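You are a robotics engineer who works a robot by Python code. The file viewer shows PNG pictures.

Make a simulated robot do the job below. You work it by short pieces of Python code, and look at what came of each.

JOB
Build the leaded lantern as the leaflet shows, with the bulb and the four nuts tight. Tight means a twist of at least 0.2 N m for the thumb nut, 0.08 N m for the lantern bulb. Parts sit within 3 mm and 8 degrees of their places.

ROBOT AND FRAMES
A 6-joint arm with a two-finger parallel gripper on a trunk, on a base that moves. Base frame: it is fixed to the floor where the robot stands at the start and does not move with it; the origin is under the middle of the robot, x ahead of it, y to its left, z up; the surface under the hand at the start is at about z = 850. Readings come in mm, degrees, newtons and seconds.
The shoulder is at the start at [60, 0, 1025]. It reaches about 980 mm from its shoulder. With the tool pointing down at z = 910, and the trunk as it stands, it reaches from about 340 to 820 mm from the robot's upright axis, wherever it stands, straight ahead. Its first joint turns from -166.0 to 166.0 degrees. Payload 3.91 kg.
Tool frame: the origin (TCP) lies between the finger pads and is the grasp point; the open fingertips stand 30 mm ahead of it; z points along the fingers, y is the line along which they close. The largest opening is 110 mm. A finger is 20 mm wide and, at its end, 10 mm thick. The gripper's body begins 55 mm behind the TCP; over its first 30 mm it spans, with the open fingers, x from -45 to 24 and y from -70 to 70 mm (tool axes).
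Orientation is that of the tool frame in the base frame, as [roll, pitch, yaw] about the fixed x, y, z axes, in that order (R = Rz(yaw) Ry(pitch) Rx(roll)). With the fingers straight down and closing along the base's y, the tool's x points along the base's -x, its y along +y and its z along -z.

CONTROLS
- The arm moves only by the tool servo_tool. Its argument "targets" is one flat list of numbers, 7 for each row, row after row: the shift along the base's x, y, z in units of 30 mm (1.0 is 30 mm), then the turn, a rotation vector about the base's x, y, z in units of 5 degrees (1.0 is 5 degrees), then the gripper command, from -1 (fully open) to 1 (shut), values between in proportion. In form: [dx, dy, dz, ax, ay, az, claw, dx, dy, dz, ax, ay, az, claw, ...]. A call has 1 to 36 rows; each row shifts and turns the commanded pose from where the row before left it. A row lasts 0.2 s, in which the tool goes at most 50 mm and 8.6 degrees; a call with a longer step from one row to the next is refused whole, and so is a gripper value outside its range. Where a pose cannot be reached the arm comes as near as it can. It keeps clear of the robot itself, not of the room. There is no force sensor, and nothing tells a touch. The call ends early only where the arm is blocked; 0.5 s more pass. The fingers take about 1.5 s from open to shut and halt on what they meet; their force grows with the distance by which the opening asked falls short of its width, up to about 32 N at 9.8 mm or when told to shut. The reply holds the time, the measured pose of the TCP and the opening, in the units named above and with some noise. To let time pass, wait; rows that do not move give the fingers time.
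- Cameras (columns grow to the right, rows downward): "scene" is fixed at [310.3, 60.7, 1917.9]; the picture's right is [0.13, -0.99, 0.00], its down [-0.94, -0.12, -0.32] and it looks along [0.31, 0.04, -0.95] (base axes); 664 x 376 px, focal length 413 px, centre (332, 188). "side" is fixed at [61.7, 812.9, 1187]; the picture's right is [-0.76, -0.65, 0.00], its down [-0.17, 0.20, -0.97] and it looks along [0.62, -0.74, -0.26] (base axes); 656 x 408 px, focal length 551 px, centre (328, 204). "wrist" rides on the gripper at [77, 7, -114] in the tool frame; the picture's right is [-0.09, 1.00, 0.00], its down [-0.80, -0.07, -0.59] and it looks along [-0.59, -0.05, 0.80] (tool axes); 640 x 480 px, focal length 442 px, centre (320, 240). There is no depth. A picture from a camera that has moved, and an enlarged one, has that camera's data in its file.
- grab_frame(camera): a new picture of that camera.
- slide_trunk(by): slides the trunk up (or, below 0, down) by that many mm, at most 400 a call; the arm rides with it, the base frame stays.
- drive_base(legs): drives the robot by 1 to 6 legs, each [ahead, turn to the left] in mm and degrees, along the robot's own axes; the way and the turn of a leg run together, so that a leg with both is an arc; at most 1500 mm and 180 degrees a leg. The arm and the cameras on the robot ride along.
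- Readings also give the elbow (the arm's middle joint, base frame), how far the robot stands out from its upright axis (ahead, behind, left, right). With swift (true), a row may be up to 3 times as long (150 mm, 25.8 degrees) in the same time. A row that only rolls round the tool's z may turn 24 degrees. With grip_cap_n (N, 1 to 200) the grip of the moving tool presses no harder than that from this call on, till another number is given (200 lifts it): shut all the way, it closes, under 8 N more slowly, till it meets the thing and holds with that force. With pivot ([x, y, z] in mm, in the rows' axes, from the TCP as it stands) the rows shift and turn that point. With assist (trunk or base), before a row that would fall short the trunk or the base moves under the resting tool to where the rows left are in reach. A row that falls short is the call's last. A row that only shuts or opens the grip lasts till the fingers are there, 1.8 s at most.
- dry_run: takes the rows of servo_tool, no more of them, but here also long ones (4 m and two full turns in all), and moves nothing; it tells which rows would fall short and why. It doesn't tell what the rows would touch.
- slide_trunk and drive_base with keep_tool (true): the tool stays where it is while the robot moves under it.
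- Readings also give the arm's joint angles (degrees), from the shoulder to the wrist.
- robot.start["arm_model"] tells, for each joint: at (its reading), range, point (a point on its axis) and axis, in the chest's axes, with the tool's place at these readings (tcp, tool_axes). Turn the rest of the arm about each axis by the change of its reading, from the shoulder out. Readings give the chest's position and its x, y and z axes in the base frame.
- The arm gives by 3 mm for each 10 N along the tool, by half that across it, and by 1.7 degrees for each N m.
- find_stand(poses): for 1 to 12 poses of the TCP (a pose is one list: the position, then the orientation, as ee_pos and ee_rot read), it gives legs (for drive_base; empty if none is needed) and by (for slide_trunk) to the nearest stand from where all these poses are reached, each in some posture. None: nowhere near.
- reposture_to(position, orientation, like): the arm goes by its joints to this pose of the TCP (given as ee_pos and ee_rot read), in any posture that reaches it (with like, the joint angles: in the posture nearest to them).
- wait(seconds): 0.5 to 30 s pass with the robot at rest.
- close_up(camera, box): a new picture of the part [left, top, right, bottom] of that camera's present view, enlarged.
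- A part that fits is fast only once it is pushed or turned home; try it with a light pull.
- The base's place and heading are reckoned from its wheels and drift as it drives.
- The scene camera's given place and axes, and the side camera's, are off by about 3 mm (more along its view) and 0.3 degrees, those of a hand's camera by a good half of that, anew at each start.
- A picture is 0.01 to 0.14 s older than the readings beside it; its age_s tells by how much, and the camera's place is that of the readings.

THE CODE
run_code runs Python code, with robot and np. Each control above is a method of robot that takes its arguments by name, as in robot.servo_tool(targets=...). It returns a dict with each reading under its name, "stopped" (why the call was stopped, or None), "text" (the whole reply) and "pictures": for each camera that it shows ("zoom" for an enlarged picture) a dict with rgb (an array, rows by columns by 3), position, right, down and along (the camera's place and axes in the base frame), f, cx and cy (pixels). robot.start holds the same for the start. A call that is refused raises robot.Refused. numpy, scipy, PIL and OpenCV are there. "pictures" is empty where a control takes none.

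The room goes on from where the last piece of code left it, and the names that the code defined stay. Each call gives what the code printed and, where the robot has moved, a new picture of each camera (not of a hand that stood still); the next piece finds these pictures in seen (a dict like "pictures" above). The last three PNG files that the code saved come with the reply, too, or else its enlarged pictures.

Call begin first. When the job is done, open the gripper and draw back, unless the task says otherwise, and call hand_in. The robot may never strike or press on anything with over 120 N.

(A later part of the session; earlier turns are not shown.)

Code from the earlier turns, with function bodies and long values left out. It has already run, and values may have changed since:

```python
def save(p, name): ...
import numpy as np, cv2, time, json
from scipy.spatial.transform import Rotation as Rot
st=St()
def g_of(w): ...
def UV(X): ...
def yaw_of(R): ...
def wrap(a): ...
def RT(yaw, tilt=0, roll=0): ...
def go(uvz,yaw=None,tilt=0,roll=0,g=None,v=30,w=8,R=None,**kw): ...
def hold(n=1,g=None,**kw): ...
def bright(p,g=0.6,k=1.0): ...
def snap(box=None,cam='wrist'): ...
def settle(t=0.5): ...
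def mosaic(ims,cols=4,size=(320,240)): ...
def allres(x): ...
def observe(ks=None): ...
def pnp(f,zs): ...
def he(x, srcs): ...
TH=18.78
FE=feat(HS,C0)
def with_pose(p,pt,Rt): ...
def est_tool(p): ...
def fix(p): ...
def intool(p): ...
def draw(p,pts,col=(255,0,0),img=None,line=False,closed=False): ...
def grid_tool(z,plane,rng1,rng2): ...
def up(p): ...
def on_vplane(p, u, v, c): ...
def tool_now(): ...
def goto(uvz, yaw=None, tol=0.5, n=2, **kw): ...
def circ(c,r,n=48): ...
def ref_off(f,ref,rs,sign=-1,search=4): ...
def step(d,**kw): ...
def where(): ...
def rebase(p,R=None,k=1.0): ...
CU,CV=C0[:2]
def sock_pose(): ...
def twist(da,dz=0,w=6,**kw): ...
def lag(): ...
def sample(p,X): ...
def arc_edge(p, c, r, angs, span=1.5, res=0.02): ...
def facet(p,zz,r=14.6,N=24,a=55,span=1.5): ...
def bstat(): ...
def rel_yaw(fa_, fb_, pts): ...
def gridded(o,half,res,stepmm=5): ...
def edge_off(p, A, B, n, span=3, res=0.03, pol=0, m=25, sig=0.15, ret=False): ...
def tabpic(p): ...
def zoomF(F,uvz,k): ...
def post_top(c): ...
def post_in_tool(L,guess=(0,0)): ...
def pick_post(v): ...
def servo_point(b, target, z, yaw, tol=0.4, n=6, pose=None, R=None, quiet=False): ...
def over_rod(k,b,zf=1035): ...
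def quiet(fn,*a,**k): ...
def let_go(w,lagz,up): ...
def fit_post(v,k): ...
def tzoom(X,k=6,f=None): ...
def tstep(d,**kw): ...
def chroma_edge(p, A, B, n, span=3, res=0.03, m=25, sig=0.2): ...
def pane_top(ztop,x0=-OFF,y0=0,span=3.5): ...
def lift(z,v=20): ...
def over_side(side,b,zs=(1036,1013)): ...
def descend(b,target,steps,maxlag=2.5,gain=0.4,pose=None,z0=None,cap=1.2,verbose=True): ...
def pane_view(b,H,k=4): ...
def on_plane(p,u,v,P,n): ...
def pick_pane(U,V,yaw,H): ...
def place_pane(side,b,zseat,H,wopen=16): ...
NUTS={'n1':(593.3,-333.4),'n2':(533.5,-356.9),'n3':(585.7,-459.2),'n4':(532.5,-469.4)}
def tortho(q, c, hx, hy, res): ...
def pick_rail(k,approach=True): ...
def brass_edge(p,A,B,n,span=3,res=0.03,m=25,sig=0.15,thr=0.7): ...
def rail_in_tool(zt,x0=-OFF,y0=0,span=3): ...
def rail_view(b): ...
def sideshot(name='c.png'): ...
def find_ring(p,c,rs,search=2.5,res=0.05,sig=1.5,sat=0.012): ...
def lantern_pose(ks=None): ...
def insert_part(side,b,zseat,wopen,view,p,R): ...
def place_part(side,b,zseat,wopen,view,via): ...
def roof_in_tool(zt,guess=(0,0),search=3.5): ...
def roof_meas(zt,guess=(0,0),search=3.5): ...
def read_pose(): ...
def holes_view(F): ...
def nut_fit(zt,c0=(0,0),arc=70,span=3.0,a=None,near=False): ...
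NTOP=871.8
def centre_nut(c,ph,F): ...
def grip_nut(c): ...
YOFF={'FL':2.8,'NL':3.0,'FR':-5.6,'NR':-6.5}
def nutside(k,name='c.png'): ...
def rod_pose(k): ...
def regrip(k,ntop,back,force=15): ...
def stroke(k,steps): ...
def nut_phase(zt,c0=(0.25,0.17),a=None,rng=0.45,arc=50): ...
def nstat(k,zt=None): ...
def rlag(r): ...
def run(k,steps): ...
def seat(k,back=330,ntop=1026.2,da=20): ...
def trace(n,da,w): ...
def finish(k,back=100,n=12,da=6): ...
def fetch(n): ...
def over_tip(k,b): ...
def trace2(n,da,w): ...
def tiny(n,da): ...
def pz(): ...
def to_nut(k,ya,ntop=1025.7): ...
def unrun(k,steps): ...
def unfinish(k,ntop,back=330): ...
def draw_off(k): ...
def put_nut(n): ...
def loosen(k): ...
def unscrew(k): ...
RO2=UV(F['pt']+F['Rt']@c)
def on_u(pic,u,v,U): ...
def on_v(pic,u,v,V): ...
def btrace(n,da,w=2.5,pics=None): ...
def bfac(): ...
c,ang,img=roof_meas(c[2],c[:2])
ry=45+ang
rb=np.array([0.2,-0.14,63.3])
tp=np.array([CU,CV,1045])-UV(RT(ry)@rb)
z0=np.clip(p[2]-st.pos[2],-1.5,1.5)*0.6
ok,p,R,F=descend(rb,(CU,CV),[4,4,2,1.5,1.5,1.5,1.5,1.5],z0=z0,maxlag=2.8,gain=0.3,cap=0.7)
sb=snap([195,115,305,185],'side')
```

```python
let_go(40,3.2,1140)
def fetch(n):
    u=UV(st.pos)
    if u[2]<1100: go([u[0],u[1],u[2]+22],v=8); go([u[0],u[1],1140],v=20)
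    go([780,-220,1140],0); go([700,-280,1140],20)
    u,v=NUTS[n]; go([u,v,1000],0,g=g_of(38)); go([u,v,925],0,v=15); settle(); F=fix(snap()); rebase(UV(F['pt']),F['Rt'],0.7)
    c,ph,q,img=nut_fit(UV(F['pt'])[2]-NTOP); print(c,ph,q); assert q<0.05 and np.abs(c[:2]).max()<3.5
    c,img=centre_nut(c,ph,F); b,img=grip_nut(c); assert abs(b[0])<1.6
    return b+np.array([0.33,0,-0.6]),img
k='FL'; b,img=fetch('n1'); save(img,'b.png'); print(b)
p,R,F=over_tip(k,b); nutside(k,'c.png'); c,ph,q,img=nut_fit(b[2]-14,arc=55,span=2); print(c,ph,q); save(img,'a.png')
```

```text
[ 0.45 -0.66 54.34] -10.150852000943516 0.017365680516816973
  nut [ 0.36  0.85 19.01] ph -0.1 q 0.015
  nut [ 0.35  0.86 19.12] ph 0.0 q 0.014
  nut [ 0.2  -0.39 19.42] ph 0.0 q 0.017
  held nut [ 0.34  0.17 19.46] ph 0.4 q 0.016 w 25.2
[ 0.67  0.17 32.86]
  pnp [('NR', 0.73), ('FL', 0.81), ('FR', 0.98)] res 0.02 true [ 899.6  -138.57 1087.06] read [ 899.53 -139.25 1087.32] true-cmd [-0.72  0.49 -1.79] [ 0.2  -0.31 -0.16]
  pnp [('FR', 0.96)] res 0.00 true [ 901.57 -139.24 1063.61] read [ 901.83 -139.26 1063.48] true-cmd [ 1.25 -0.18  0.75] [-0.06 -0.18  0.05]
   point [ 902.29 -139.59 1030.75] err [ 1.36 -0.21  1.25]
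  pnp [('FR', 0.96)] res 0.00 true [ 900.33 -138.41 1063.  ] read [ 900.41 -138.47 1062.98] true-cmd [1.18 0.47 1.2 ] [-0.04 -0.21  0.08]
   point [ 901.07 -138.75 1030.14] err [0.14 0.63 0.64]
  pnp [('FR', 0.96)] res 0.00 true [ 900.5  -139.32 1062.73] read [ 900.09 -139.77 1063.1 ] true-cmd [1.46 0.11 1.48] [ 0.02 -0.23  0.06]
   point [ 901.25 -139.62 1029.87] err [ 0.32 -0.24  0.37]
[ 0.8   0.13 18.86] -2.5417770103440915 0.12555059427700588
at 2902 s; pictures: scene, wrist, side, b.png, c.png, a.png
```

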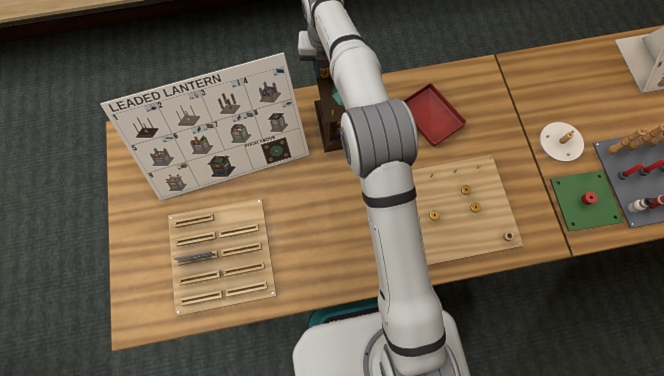

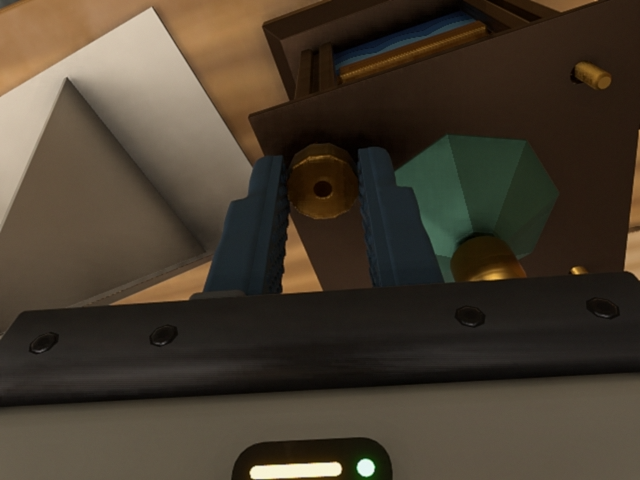

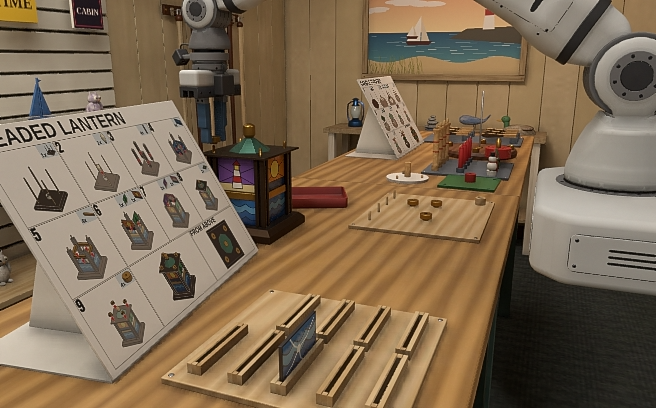

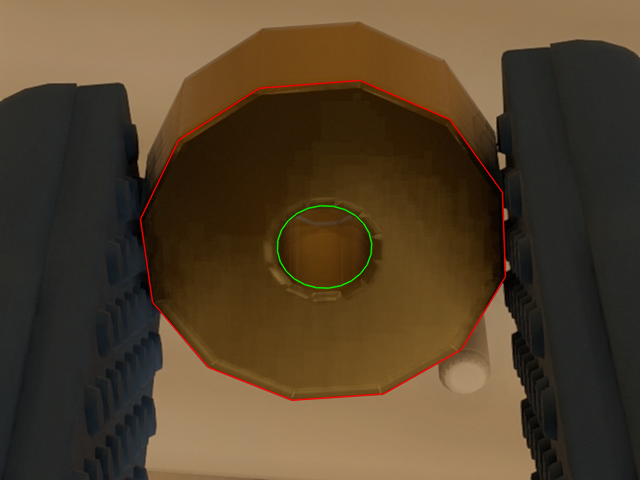

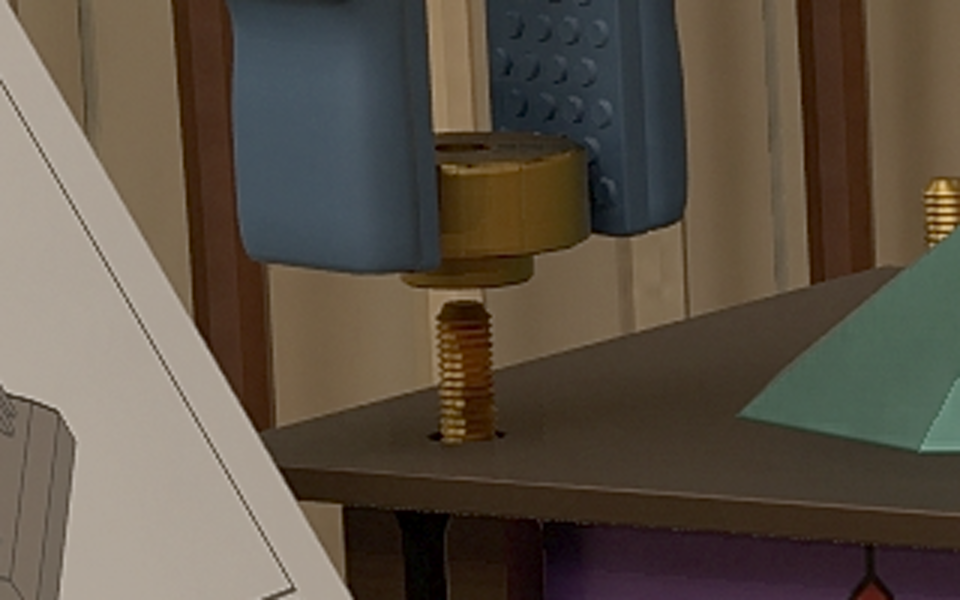

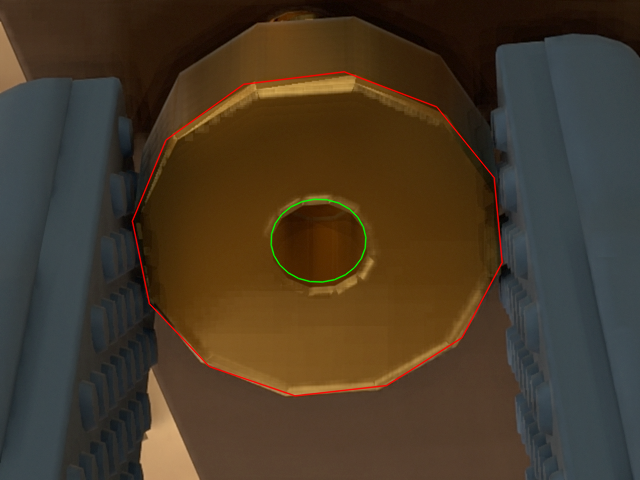

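```python
def start_nut(k,b,p):
    ok,p,R,F=descend(b,FE[k],[2.5]+[1.5]*11,z0=np.clip(p[2]-st.pos[2],-1.5,1.5)*0.7,maxlag=1.9,gain=0.3,cap=0.6)
    zb__=(p+UV(R@b))[2]; nutside(k,'b.png'); assert 1014.5<zb__<1018,zb__
    st.nzt=b[2]-14; st.nc=(b[0],0.13); step([0,0,np.clip(p[2]-st.pos[2]-2.3,0.01,2.5)],tol=9)
    p,ph,img0=nstat(k); p,ph,img=run(k,[40,70,110,110]); return [img0,img]
ims=start_nut(k,b,p); save(mosaic(ims,2,(640,480)),'a.png'); nutside(k,'c.png')
```

```text
z 1025.9 err [-0.18 -0.59] lag -1.1 true-cmd [ 0.97 -0.26] rot [ 0.05 -0.22  0.08] 1
   z 1024.2 err [0.26 0.39] lag -1.3 true-cmd [1.43 0.6 ] rot [-0.06 -0.17  0.1 ] 1
   z 1023.6 err [0.09 0.  ] lag -0.3 true-cmd [1.25 0.18] rot [ 0.   -0.21  0.06] 1
   z 1021.7 err [-0.54 -0.01] lag -0.8 true-cmd [0.58 0.2 ] rot [-0.06 -0.26  0.1 ] 1
   z 1020.0 err [-0.4  -0.03] lag -0.9 true-cmd [0.59 0.16] rot [-0.02 -0.2   0.12] 1
   z 1018.9 err [0.16 0.17] lag -0.5 true-cmd [1.16 0.37] rot [-0.03 -0.19  0.08] 1
   z 1017.0 err [0.27 0.02] lag -0.9 true-cmd [1.34 0.21] rot [-0.01 -0.08  0.11] 2
   z 1017.0 err [0.25 0.01] lag 0.5 true-cmd [1.28 0.19] rot [-0.01 -0.15  0.13] 2
   z 1017.0 err [0.3  0.02] lag 2.1 true-cmd [1.31 0.21] rot [-0.02 -0.17  0.11] 2
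   resistance
yaw  166.8 tool-rod [-0.15  0.39 23.25] m-c [1.58 0.25 2.06] lag [-0.04 -0.19  0.07] nut [ 1.58 -0.07] ph -0.5 q 0.320 | ph2 1.0 q2 1.40 w 25.2
yaw  126.8 tool-rod [-0.14  0.94 22.78] m-c [1.59 0.8  1.7 ] lag [-0.1  -0.23  0.14] nut [0.89 0.11] ph -1.1 q 0.045 | ph2 1.0 q2 1.35 w 25.2
yaw   56.8 tool-rod [ 1.46  0.17 23.28] m-c [3.18 0.03 2.4 ] lag [-0.15 -0.2   0.19] nut [0.8  0.33] ph -0.1 q 0.025 | ph2 1.0 q2 1.30 w 25.2
yaw  -53.2 tool-rod [-0.28 -1.44 22.32] m-c [ 1.44 -1.58  1.75] lag [ 0.05 -0.19 -0.15] nut [ 1.02 -0.6 ] ph -0.8 q 0.039 | ph2 -0.5 q2 1.10 w 25.2
yaw -163.2 tool-rod [-1.37 -0.67 22.23] m-c [ 0.35 -0.81  1.96] lag [-0.26  0.08 -0.09] nut [0.54 0.12] ph -1.3 q 0.021 | ph2 -1.0 q2 1.37 w 25.2
at 2924 s; pictures: scene, wrist, side, b.png, a.png, c.png
```

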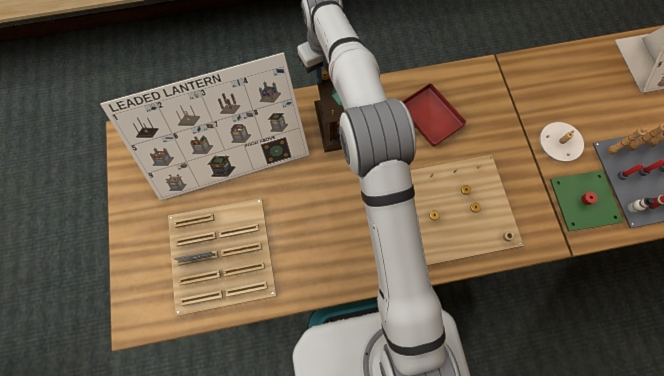

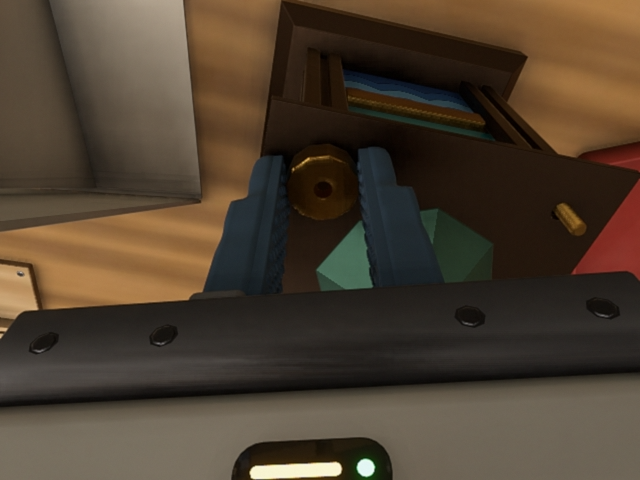

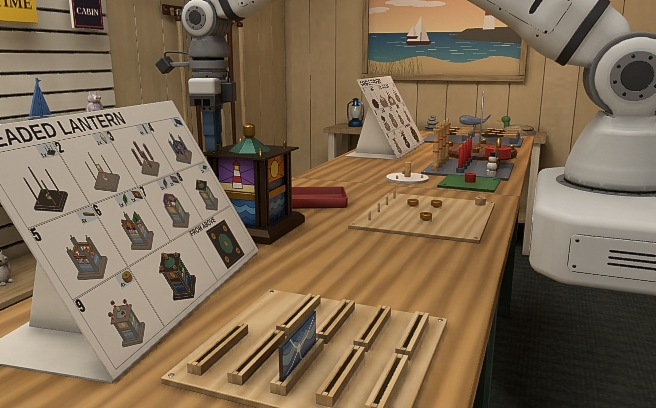

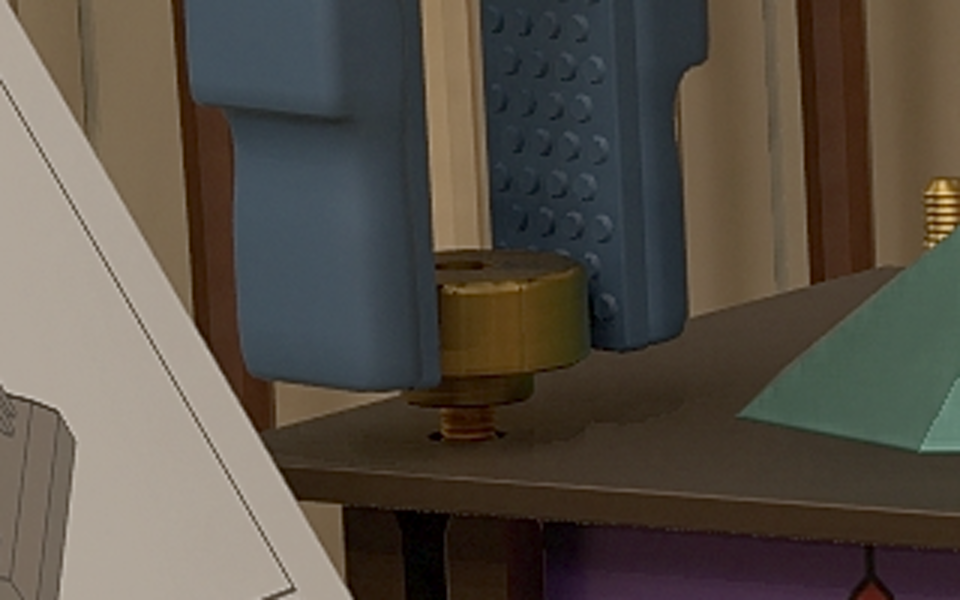

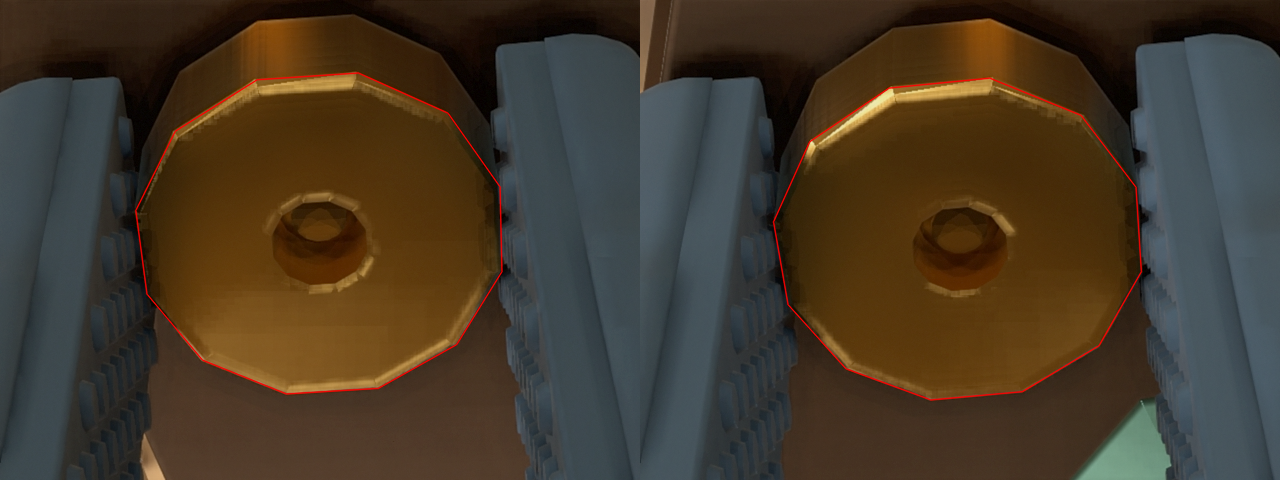

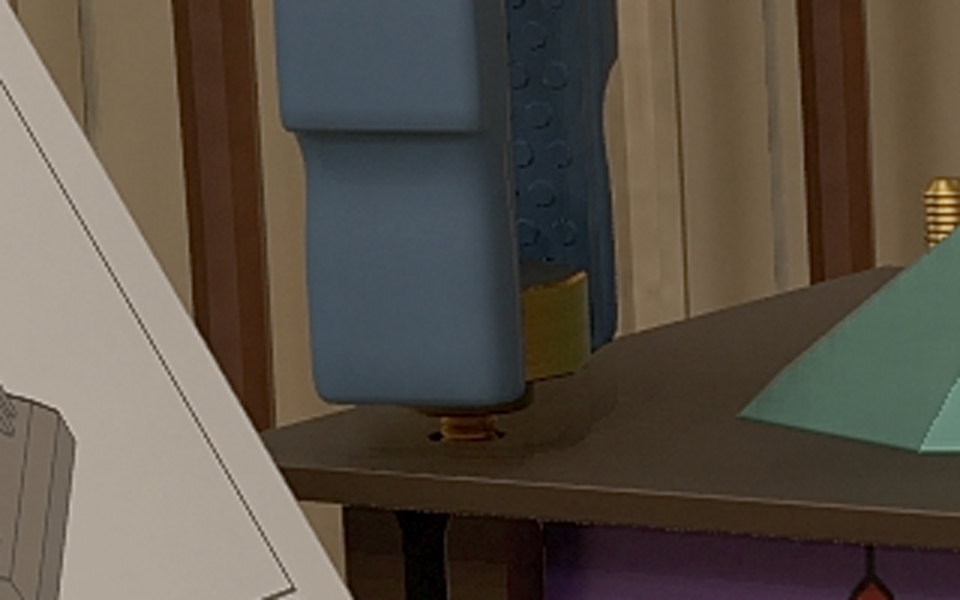

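```python
def run_down(k):
    ntop=1029.2
    for s in range(3):
        regrip(k,ntop,330); st.nc=(0.2,0.14); p,ph,img=nstat(k); p,ph,img=run(k,[165,165]); ntop-=0.95; print()
    return seat(k)
ok,ims=run_down(k); print(ok); save(mosaic(ims[-8:]),'a.png'); nutside(k,'c.png')
```

```text
yaw  166.8 tool-rod [-0.04  0.45 21.77] m-c [ 0.32  0.49 -0.07] lag [-0.01  0.25 -0.09] nut [ 0.85 -0.14] ph -0.6 q 0.042 | ph2 -1.5 q2 1.13 w 24.2
yaw    1.8 tool-rod [ 0.22  0.46 21.55] m-c [0.58 0.5  0.17] lag [ 0.08  0.08 -0.13] nut [-0.22  0.1 ] ph 5.1 q 0.040 | ph2 6.5 q2 1.29 w 23.6
yaw -163.2 tool-rod [ 0.62  0.34 20.79] m-c [ 0.98  0.37 -0.13] lag [ 0.03 -0.16 -0.24] nut [-0.11  0.13] ph 5.7 q 0.034 | ph2 6.5 q2 1.35 w 23.6

yaw  166.8 tool-rod [-0.1   0.01 21.3 ] m-c [ 0.05 -0.03  0.35] lag [-0.08 -0.09 -0.1 ] nut [-0.04  0.1 ] ph 4.7 q 0.274 | ph2 6.0 q2 1.38 w 24.6
yaw    1.8 tool-rod [-0.63 -0.1  20.75] m-c [-0.49 -0.14  0.26] lag [ 0.18  0.02 -0.3 ] nut [-0.26  0.08] ph -7.9 q 0.042 | ph2 -7.5 q2 1.30 w 23.5
yaw -163.2 tool-rod [ 0.17 -0.   19.43] m-c [ 0.31 -0.04 -0.6 ] lag [-0.27 -0.06 -0.12] nut [0.24 0.67] ph -7.6 q 0.038 | ph2 -7.5 q2 1.33 w 23.5

yaw  166.8 tool-rod [-0.25  0.03 20.17] m-c [ 0.06 -0.62  0.01] lag [-0.08  0.01 -0.18] nut [ 1.02 -0.18] ph -7.4 q 0.041 | ph2 -6.5 q2 1.14 w 25.2
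yaw    1.8 tool-rod [ 0.09 -0.76 19.89] m-c [ 0.4  -1.41  0.19] lag [ 0.09 -0.04 -0.3 ] nut [0.44 0.14] ph -7.8 q 0.061 | ph2 -6.0 q2 1.14 w 25.2
yaw -163.2 tool-rod [ 0.27  0.92 19.35] m-c [0.59 0.27 0.11] lag [-0.02  0.14 -0.24] nut [0.45 0.12] ph -8.2 q 0.023 | ph2 -7.5 q2 1.37 w 24.8

yaw  166.8 tool-rod [ 0.69  0.22 19.86] m-c [0.82 0.09 0.84] lag [-0.16  0.28 -0.11] nut [ 0.03 -0.17] ph -8.3 q 0.036 | ph2 -6.5 q2 1.38 w 24.5
yaw  146.8 tool-rod [ 0.29 -0.17 19.23] m-c [ 0.43 -0.29  0.26] lag [-0.19 -0.12 -0.35] nut [0.04 0.35] ph -9.4 q 0.079 | ph2 -7.0 q2 1.35 w 24.5
yaw  126.8 tool-rod [ 0.45 -0.08 19.29] m-c [ 0.59 -0.2   0.36] lag [-0.24 -0.11 -0.39] nut [0.07 0.1 ] ph -8.3 q 0.038 | ph2 -7.5 q2 1.32 w 24.5
yaw  106.8 tool-rod [ 1.3  -0.14 19.13] m-c [ 1.44 -0.27  0.25] lag [-0.17  0.01 -0.32] nut [0.05 0.11] ph -8.1 q 0.033 | ph2 -7.0 q2 1.24 w 24.5
yaw   86.8 tool-rod [ 1.03 -0.53 19.01] m-c [ 1.17 -0.65  0.18] lag [-0.18  0.1  -0.38] nut [0.07 0.22] ph -8.0 q 0.045 | ph2 -7.0 q2 1.27 w 24.5
yaw   66.8 tool-rod [ 0.9  -0.12 19.44] m-c [ 1.03 -0.24  0.65] lag [-0.05 -0.02 -0.37] nut [0.09 0.3 ] ph -7.9 q 0.021 | ph2 -6.5 q2 1.25 w 24.5
yaw   46.8 tool-rod [ 0.55 -0.46 19.38] m-c [ 0.69 -0.58  0.63] lag [ 0.07  0.02 -0.29] nut [0.19 0.25] ph -8.2 q 0.025 | ph2 -7.0 q2 1.32 w 24.5
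yaw   26.8 tool-rod [ 1.08 -0.86 19.54] m-c [ 1.21 -0.98  0.84] lag [ 0.15 -0.17 -0.22] nut [0.26 0.19] ph -7.7 q 0.024 | ph2 -7.0 q2 1.33 w 24.5
yaw    6.8 tool-rod [ 0.73 -0.49 19.18] m-c [ 0.86 -0.61  0.52] lag [ 0.09 -0.16 -0.22] nut [0.22 0.15] ph -8.0 q 0.039 | ph2 -6.0 q2 1.28 w 24.5
yaw  -13.2 tool-rod [ 0.7  -0.89 19.56] m-c [ 0.84 -1.01  0.95] lag [ 0.02 -0.17 -0.35] nut [0.21 0.16] ph -8.4 q 0.046 | ph2 -7.5 q2 1.29 w 24.5
yaw  -33.2 tool-rod [ 0.39 -0.66 19.42] m-c [ 0.53 -0.78  0.85] lag [-0.07 -0.18 -0.26] nut [ 1.01 -0.32] ph -6.7 q 0.193 | ph2 -7.5 q2 1.26 w 24.5
yaw  -53.2 tool-rod [ 0.5  -1.24 19.07] m-c [ 0.63 -1.36  0.55] lag [-0.26 -0.3  -0.3 ] nut [ 0.92 -0.29] ph -7.7 q 0.079 | ph2 -7.5 q2 1.30 w 24.5
yaw  -73.2 tool-rod [-0.01 -0.5  19.56] m-c [ 0.13 -0.62  1.08] lag [ 0.2  -0.21 -0.21] nut [0.13 0.17] ph -8.9 q 0.031 | ph2 -8.0 q2 1.29 w 24.5
yaw  -93.2 tool-rod [-0.41 -1.7  19.68] m-c [-0.28 -1.82  1.24] lag [ 0.19 -0.3  -0.4 ] nut [0.85 0.15] ph 1.7 q 0.012 | ph2 3.5 q2 1.33 w 24.8
yaw -113.2 tool-rod [-0.81 -1.32 19.59] m-c [-0.68 -1.44  1.2 ] lag [ 0.02 -0.15 -0.47] nut [0.87 0.16] ph -9.0 q 0.030 | ph2 -8.0 q2 1.29 w 23.1
slips after 280
True
at 3028 s; pictures: scene, wrist, side, a.png, c.png
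```

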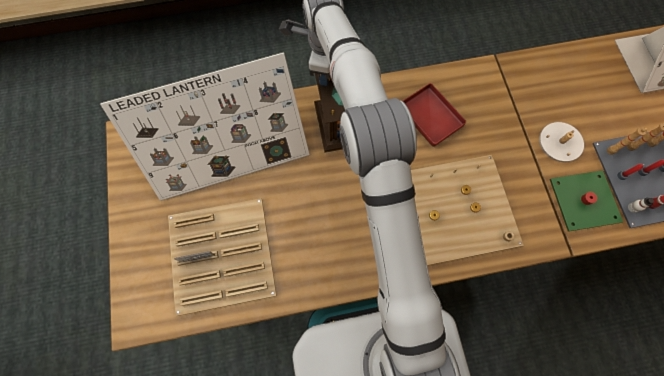

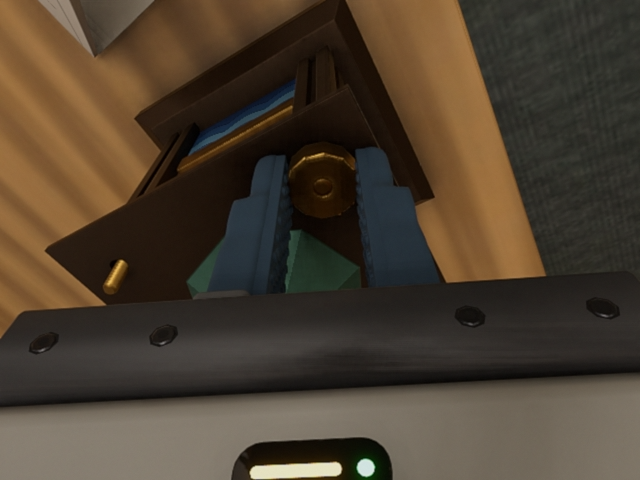

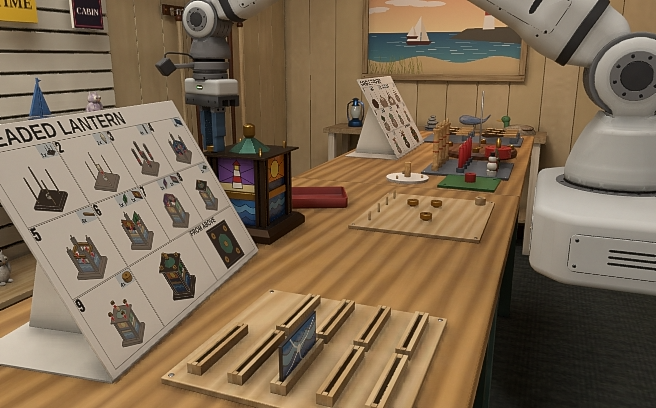

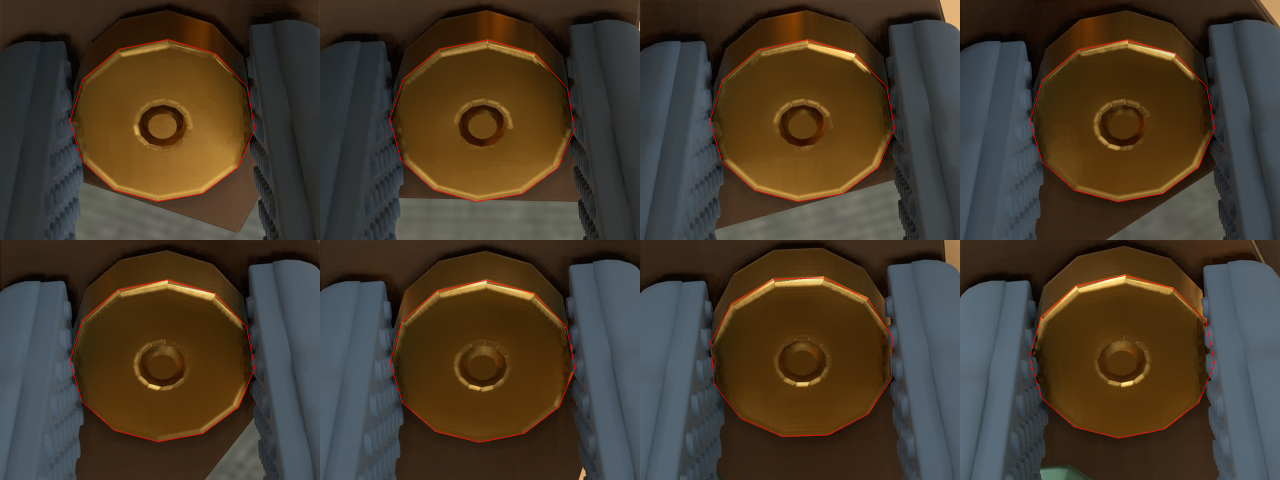

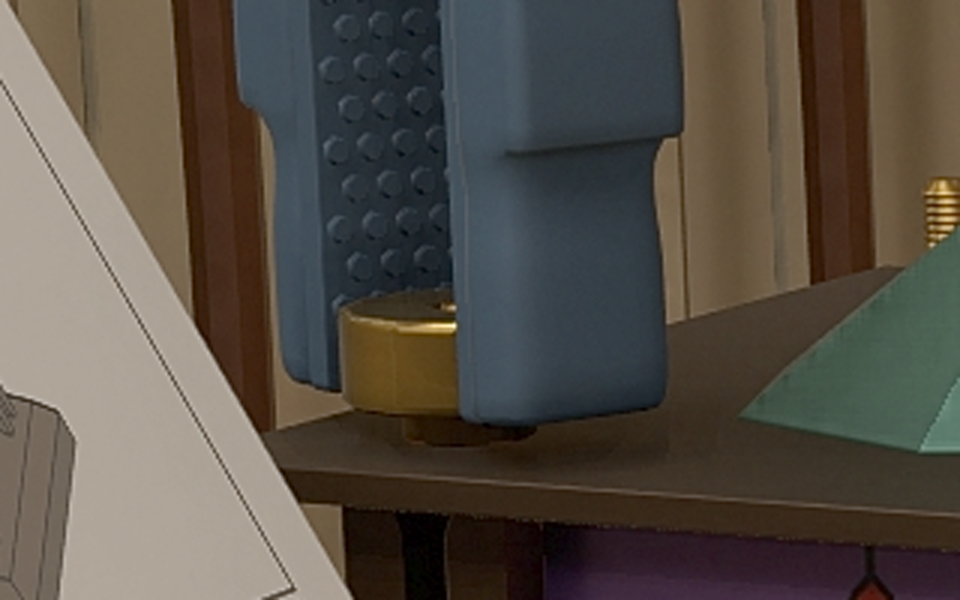

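```python
def finish2(k,back=180,da=6,nmax=36):
    regrip(k,1025.7,back,force=32); st.nc=(0.2,0.14); p,pha,img=nstat(k); ims=[img]; out=[]; cams=0; flat_=st.last['gripper_width']<23.7
    while len(out)<nmax and st.yaw-da>=-166.5+YOFF[k]:
        r=twist(-da,-da/360*0.5,w=da); l0=rlag(r); r2=settle(); w=r2['gripper_width']; out.append((st.yaw,(l0+rlag(r2))/2,w))
        if w<23.7: flat_=True
        if flat_ and w>24.3: cams+=1; flat_=False
        if cams>=2: break
    A1=np.array(out); n=len(A1); p,phb,img=nstat(k); ims.append(img)
    hold(1,g=g_of(34)); hold(2); twist((n+1)*da,0,w=15); twist(-da,0,w=da); settle(); A0=trace(n,da,da)
    base=np.polyval(np.polyfit(A0[:,0],A0[:,1],1),A0[:,0]); Tq=(A1[:,1]-base)/1.7
    print('width ',A1[:,2]); print('torque',np.round(Tq,2),'baseline sd %.2f'%(np.std(A0[:,1]-base)/1.7),'cams',cams)
    return ims
ims=finish2(k); save(mosaic(ims),'a.png'); nutside(k,'c.png')
```

```text
yaw   66.8 tool-rod [-0.6  -0.77 21.05] m-c [-0.3  -0.7   1.57] lag [ 0.08 -0.06 -0.51] nut [-0.97  0.29] ph -9.2 q 0.015 | ph2 -8.5 q2 1.27 w 23.2
yaw  -65.2 tool-rod [-0.42 -0.89 19.65] m-c [-0.12 -0.82  0.36] lag [0.21 0.02 0.03] nut [-0.59  0.15] ph -8.3 q 0.022 | ph2 -6.5 q2 1.26 w 24.6
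width  [23.2 23.2 23.2 23.2 23.2 23.2 23.2 23.4 23.4 23.4 23.4 23.5 23.7 24.3 24.9 24.9 24.7 24.1 23.4 23.4 24.2 24.6]
torque [0.31 0.34 0.36 0.39 0.33 0.29 0.44 0.32 0.43 0.49 0.34 0.48 0.57 0.47 0.27 0.11 0.23 0.05 0.02 0.54 0.48 0.27] baseline sd 0.07 cams 2
at 3089 s; pictures: scene, wrist, side, a.png, c.png
```

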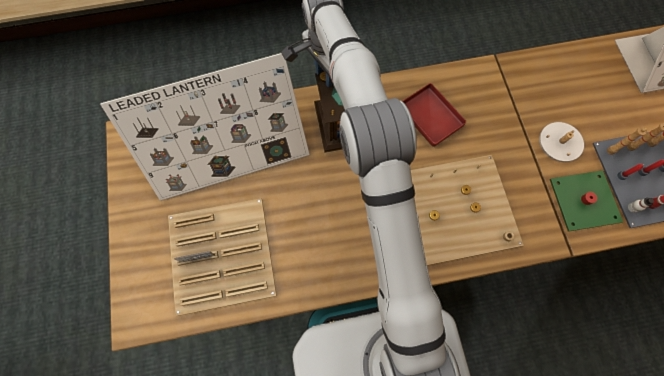

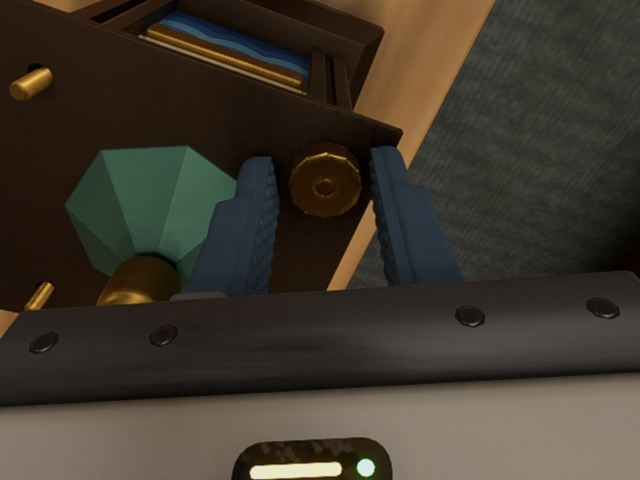

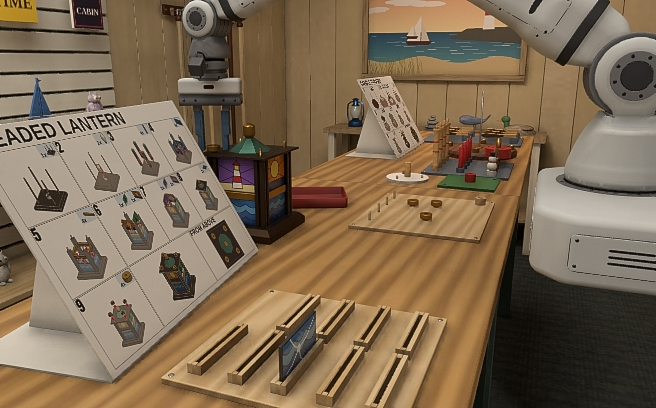

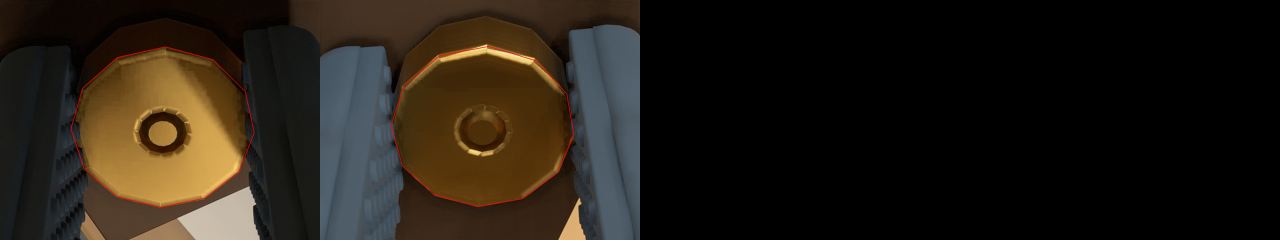

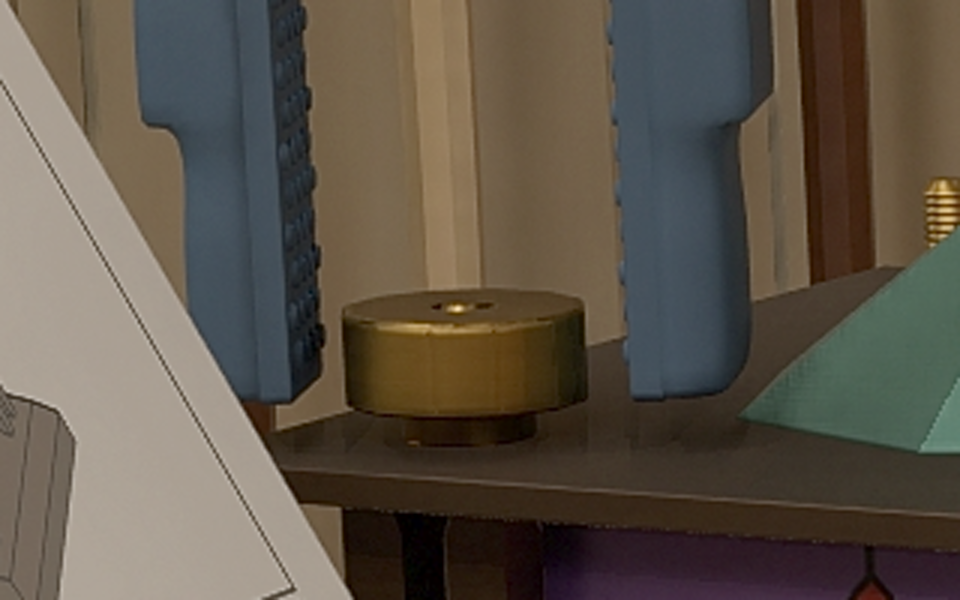

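```python
k='NR'; b,img=fetch('n3'); save(img,'b.png'); print(b)
p,R,F=over_tip(k,b); nutside(k,'c.png'); c,ph,q,img=nut_fit(b[2]-14,arc=55,span=2); print(c,ph,q); save(img,'a.png')
```

```text
[-0.03 -0.12 53.  ] 5.320917059107405 0.01920366079428426
  nut [-0.02  0.51 20.51] ph 0.0 q 0.018
  held nut [ 0.18  0.16 20.54] ph 0.7 q 0.012 w 25.4
[ 0.51  0.16 33.94]
  pnp [('NL', 0.99), ('NR', 0.7)] res 0.01 true [ 800.76 -237.44 1090.3 ] read [ 800.77 -237.16 1090.04] true-cmd [0.24 1.6  0.36] [ 0.13 -0.05  0.01]
  pnp [('NL', 0.98)] res 0.00 true [ 800.77 -239.64 1064.03] read [ 801.11 -239.2  1064.18] true-cmd [ 0.26 -0.6   0.09] [ 0.05 -0.07 -0.04]
   point [ 801.23 -239.96 1030.09] err [ 0.3  -0.57  0.59]
  pnp [('NL', 0.98)] res 0.00 true [ 799.88 -239.1  1063.18] read [ 800.09 -238.72 1063.36] true-cmd [-0.39 -0.54 -0.26] [ 0.05 -0.1  -0.01]
   point [ 800.35 -239.41 1029.24] err [-0.58 -0.02 -0.26]
  pnp [('NL', 0.98)] res 0.00 true [ 801.32 -239.9  1063.22] read [ 801.27 -240.1  1063.09] true-cmd [ 0.57 -1.36 -0.44] [ 0.12 -0.09 -0.05]
   point [ 801.79 -240.17 1029.28] err [ 0.86 -0.79 -0.22]
  pnp [('NL', 0.99)] res 0.00 true [ 800.76 -240.15 1064.68] read [ 800.81 -239.45 1065.19] true-cmd [ 0.73 -2.29  0.82] [-0.   -0.09 -0.1 ]
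   point [ 801.22 -240.5  1030.74] err [ 0.29 -1.12  1.24]
  pnp [('NL', 0.98)] res 0.00 true [ 800.11 -238.15 1062.77] read [ 800.37 -237.87 1062.85] true-cmd [ 0.34 -1.24 -0.03] [ 0.05 -0.06 -0.08]
   point [ 800.56 -238.47 1028.83] err [-0.37  0.92 -0.67]
  pnp [('NL', 0.98)] res 0.00 true [ 800.17 -239.01 1063.12] read [ 801.16 -238.33 1063.13] true-cmd [ 0.08 -1.31 -0.25] [ 0.08 -0.06 -0.02]
   point [ 800.61 -239.3  1029.18] err [-0.32  0.08 -0.32]
[ 1.   -0.55 19.94] 0.7172372132568334 0.028095979882873934
at 3122 s; pictures: scene, wrist, side, b.png, c.png, a.png
```

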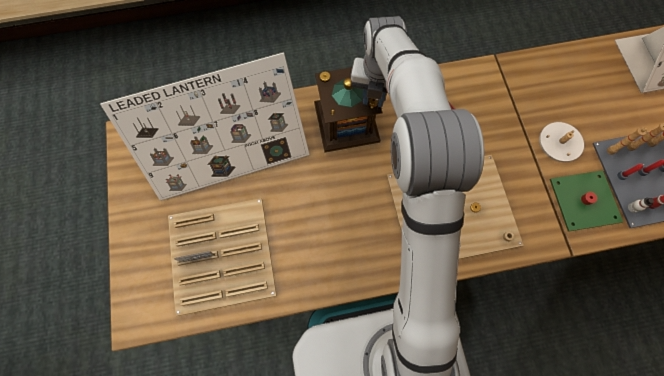

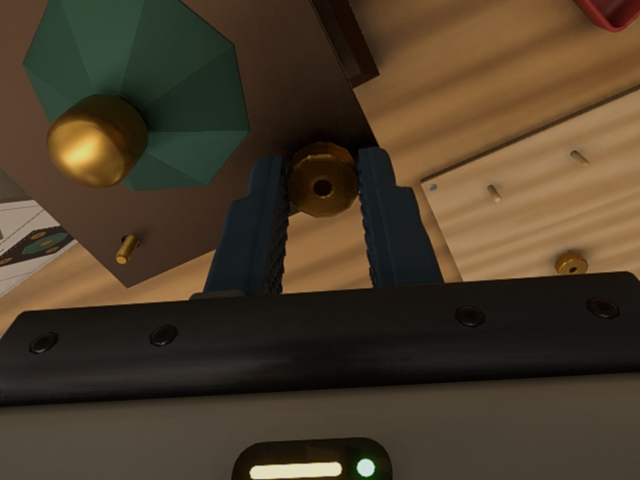

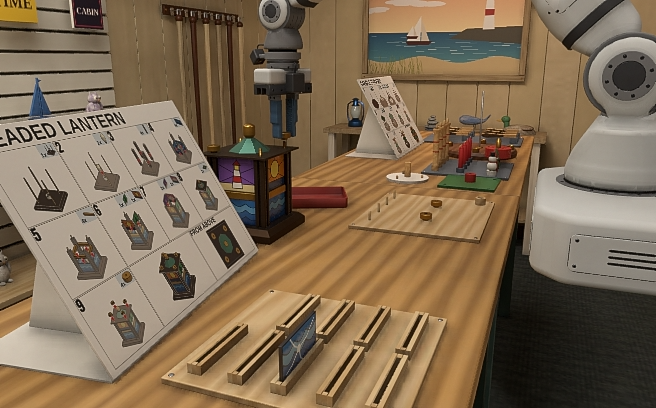

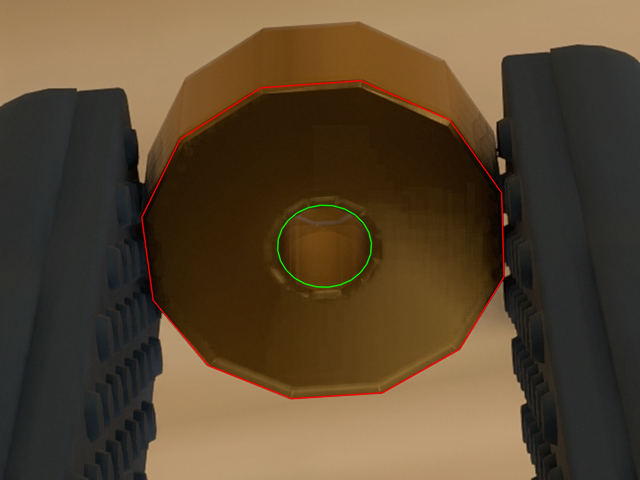

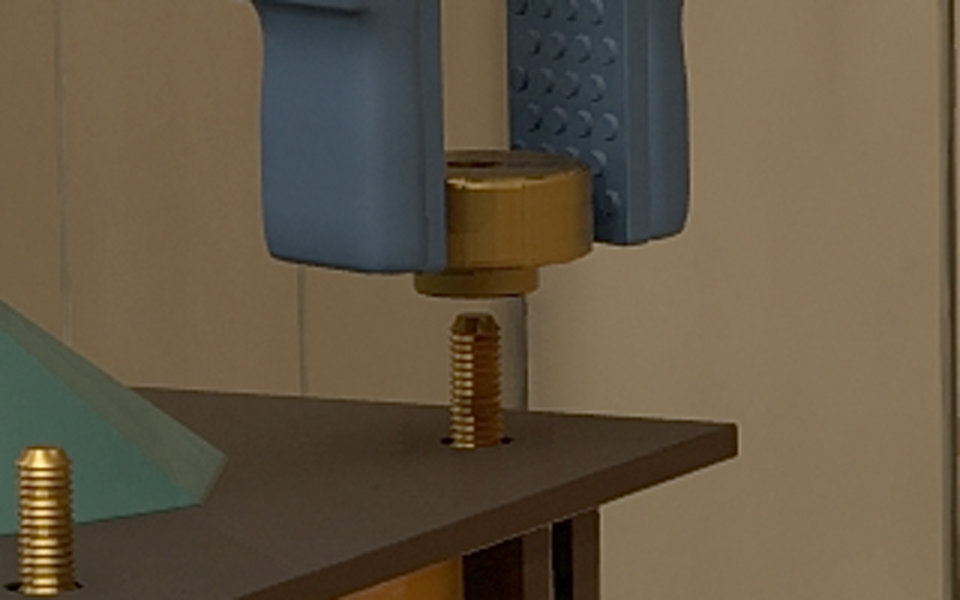

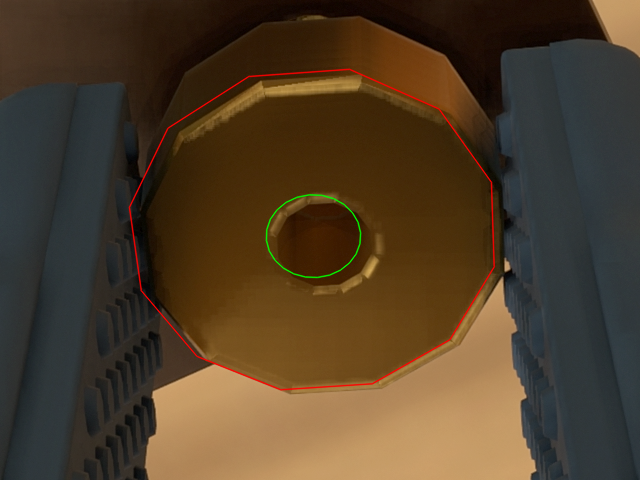

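```python
ims=start_nut(k,b,p); save(mosaic(ims,2,(640,480)),'a.png'); nutside(k,'c.png')
```

```text
z 1026.6 err [-0.38  0.24] lag -0.2 true-cmd [-0.01 -1.14] rot [ 0.07 -0.09 -0.11] 1
   z 1025.3 err [ 0.06 -0.02] lag 0.1 true-cmd [ 0.46 -1.42] rot [ 0.09 -0.05 -0.05] 1
   z 1024.0 err [-0.13  0.87] lag 0.2 true-cmd [ 0.23 -0.51] rot [ 0.05 -0.11 -0.04] 1
   z 1022.9 err [-0.15  0.14] lag 0.7 true-cmd [ 0.22 -1.  ] rot [ 0.1  -0.09 -0.07] 1
   z 1021.4 err [0.16 0.17] lag 0.6 true-cmd [ 0.56 -0.98] rot [ 0.1  -0.04 -0.03] 1
   z 1018.7 err [-0.96  0.04] lag -0.6 true-cmd [-0.61 -1.06] rot [ 0.02 -0.14 -0.09] 0
   z 1018.8 err [0.19 0.76] lag 1.1 true-cmd [ 0.31 -0.38] rot [ 0.1  -0.03 -0.01] 0
   z 1016.8 err [ 0.03 -0.02] lag 0.5 true-cmd [ 0.15 -0.87] rot [-0.02 -0.04 -0.03] 1
   z 1016.8 err [0. 0.] lag 2.1 true-cmd [ 0.12 -0.85] rot [-0.   -0.04 -0.03] 1
   resistance
yaw  157.5 tool-rod [-0.41  0.9  24.55] m-c [ 0.14 -0.3   2.01] lag [ 0.02 -0.04 -0.04] nut [ 0.8  -0.05] ph 0.6 q 0.117 | ph2 2.0 q2 1.31 w 25.3
yaw  117.5 tool-rod [ 0.21  1.61 24.3 ] m-c [0.76 0.4  1.88] lag [ 0.04 -0.06 -0.07] nut [0.79 0.11] ph 1.1 q 0.023 | ph2 2.0 q2 1.36 w 25.3
yaw   47.5 tool-rod [ 0.39  0.06 23.39] m-c [ 0.95 -1.14  1.16] lag [-0.12 -0.25 -0.01] nut [0.83 0.27] ph 1.4 q 0.038 | ph2 2.0 q2 1.43 w 25.3
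yaw  -62.5 tool-rod [-0.26 -0.21 23.67] m-c [ 0.29 -1.42  1.74] lag [-0.17 -0.1  -0.2 ] nut [0.67 0.17] ph 0.9 q 0.016 | ph2 1.5 q2 1.27 w 25.3
yaw -172.5 tool-rod [-1.11  0.05 23.52] m-c [-0.56 -1.15  1.9 ] lag [-0.23 -0.2  -0.02] nut [1.16 0.51] ph 1.7 q 0.042 | ph2 -0.5 q2 1.10 w 25.4
at 3144 s; pictures: scene, wrist, side, b.png, a.png, c.png
```

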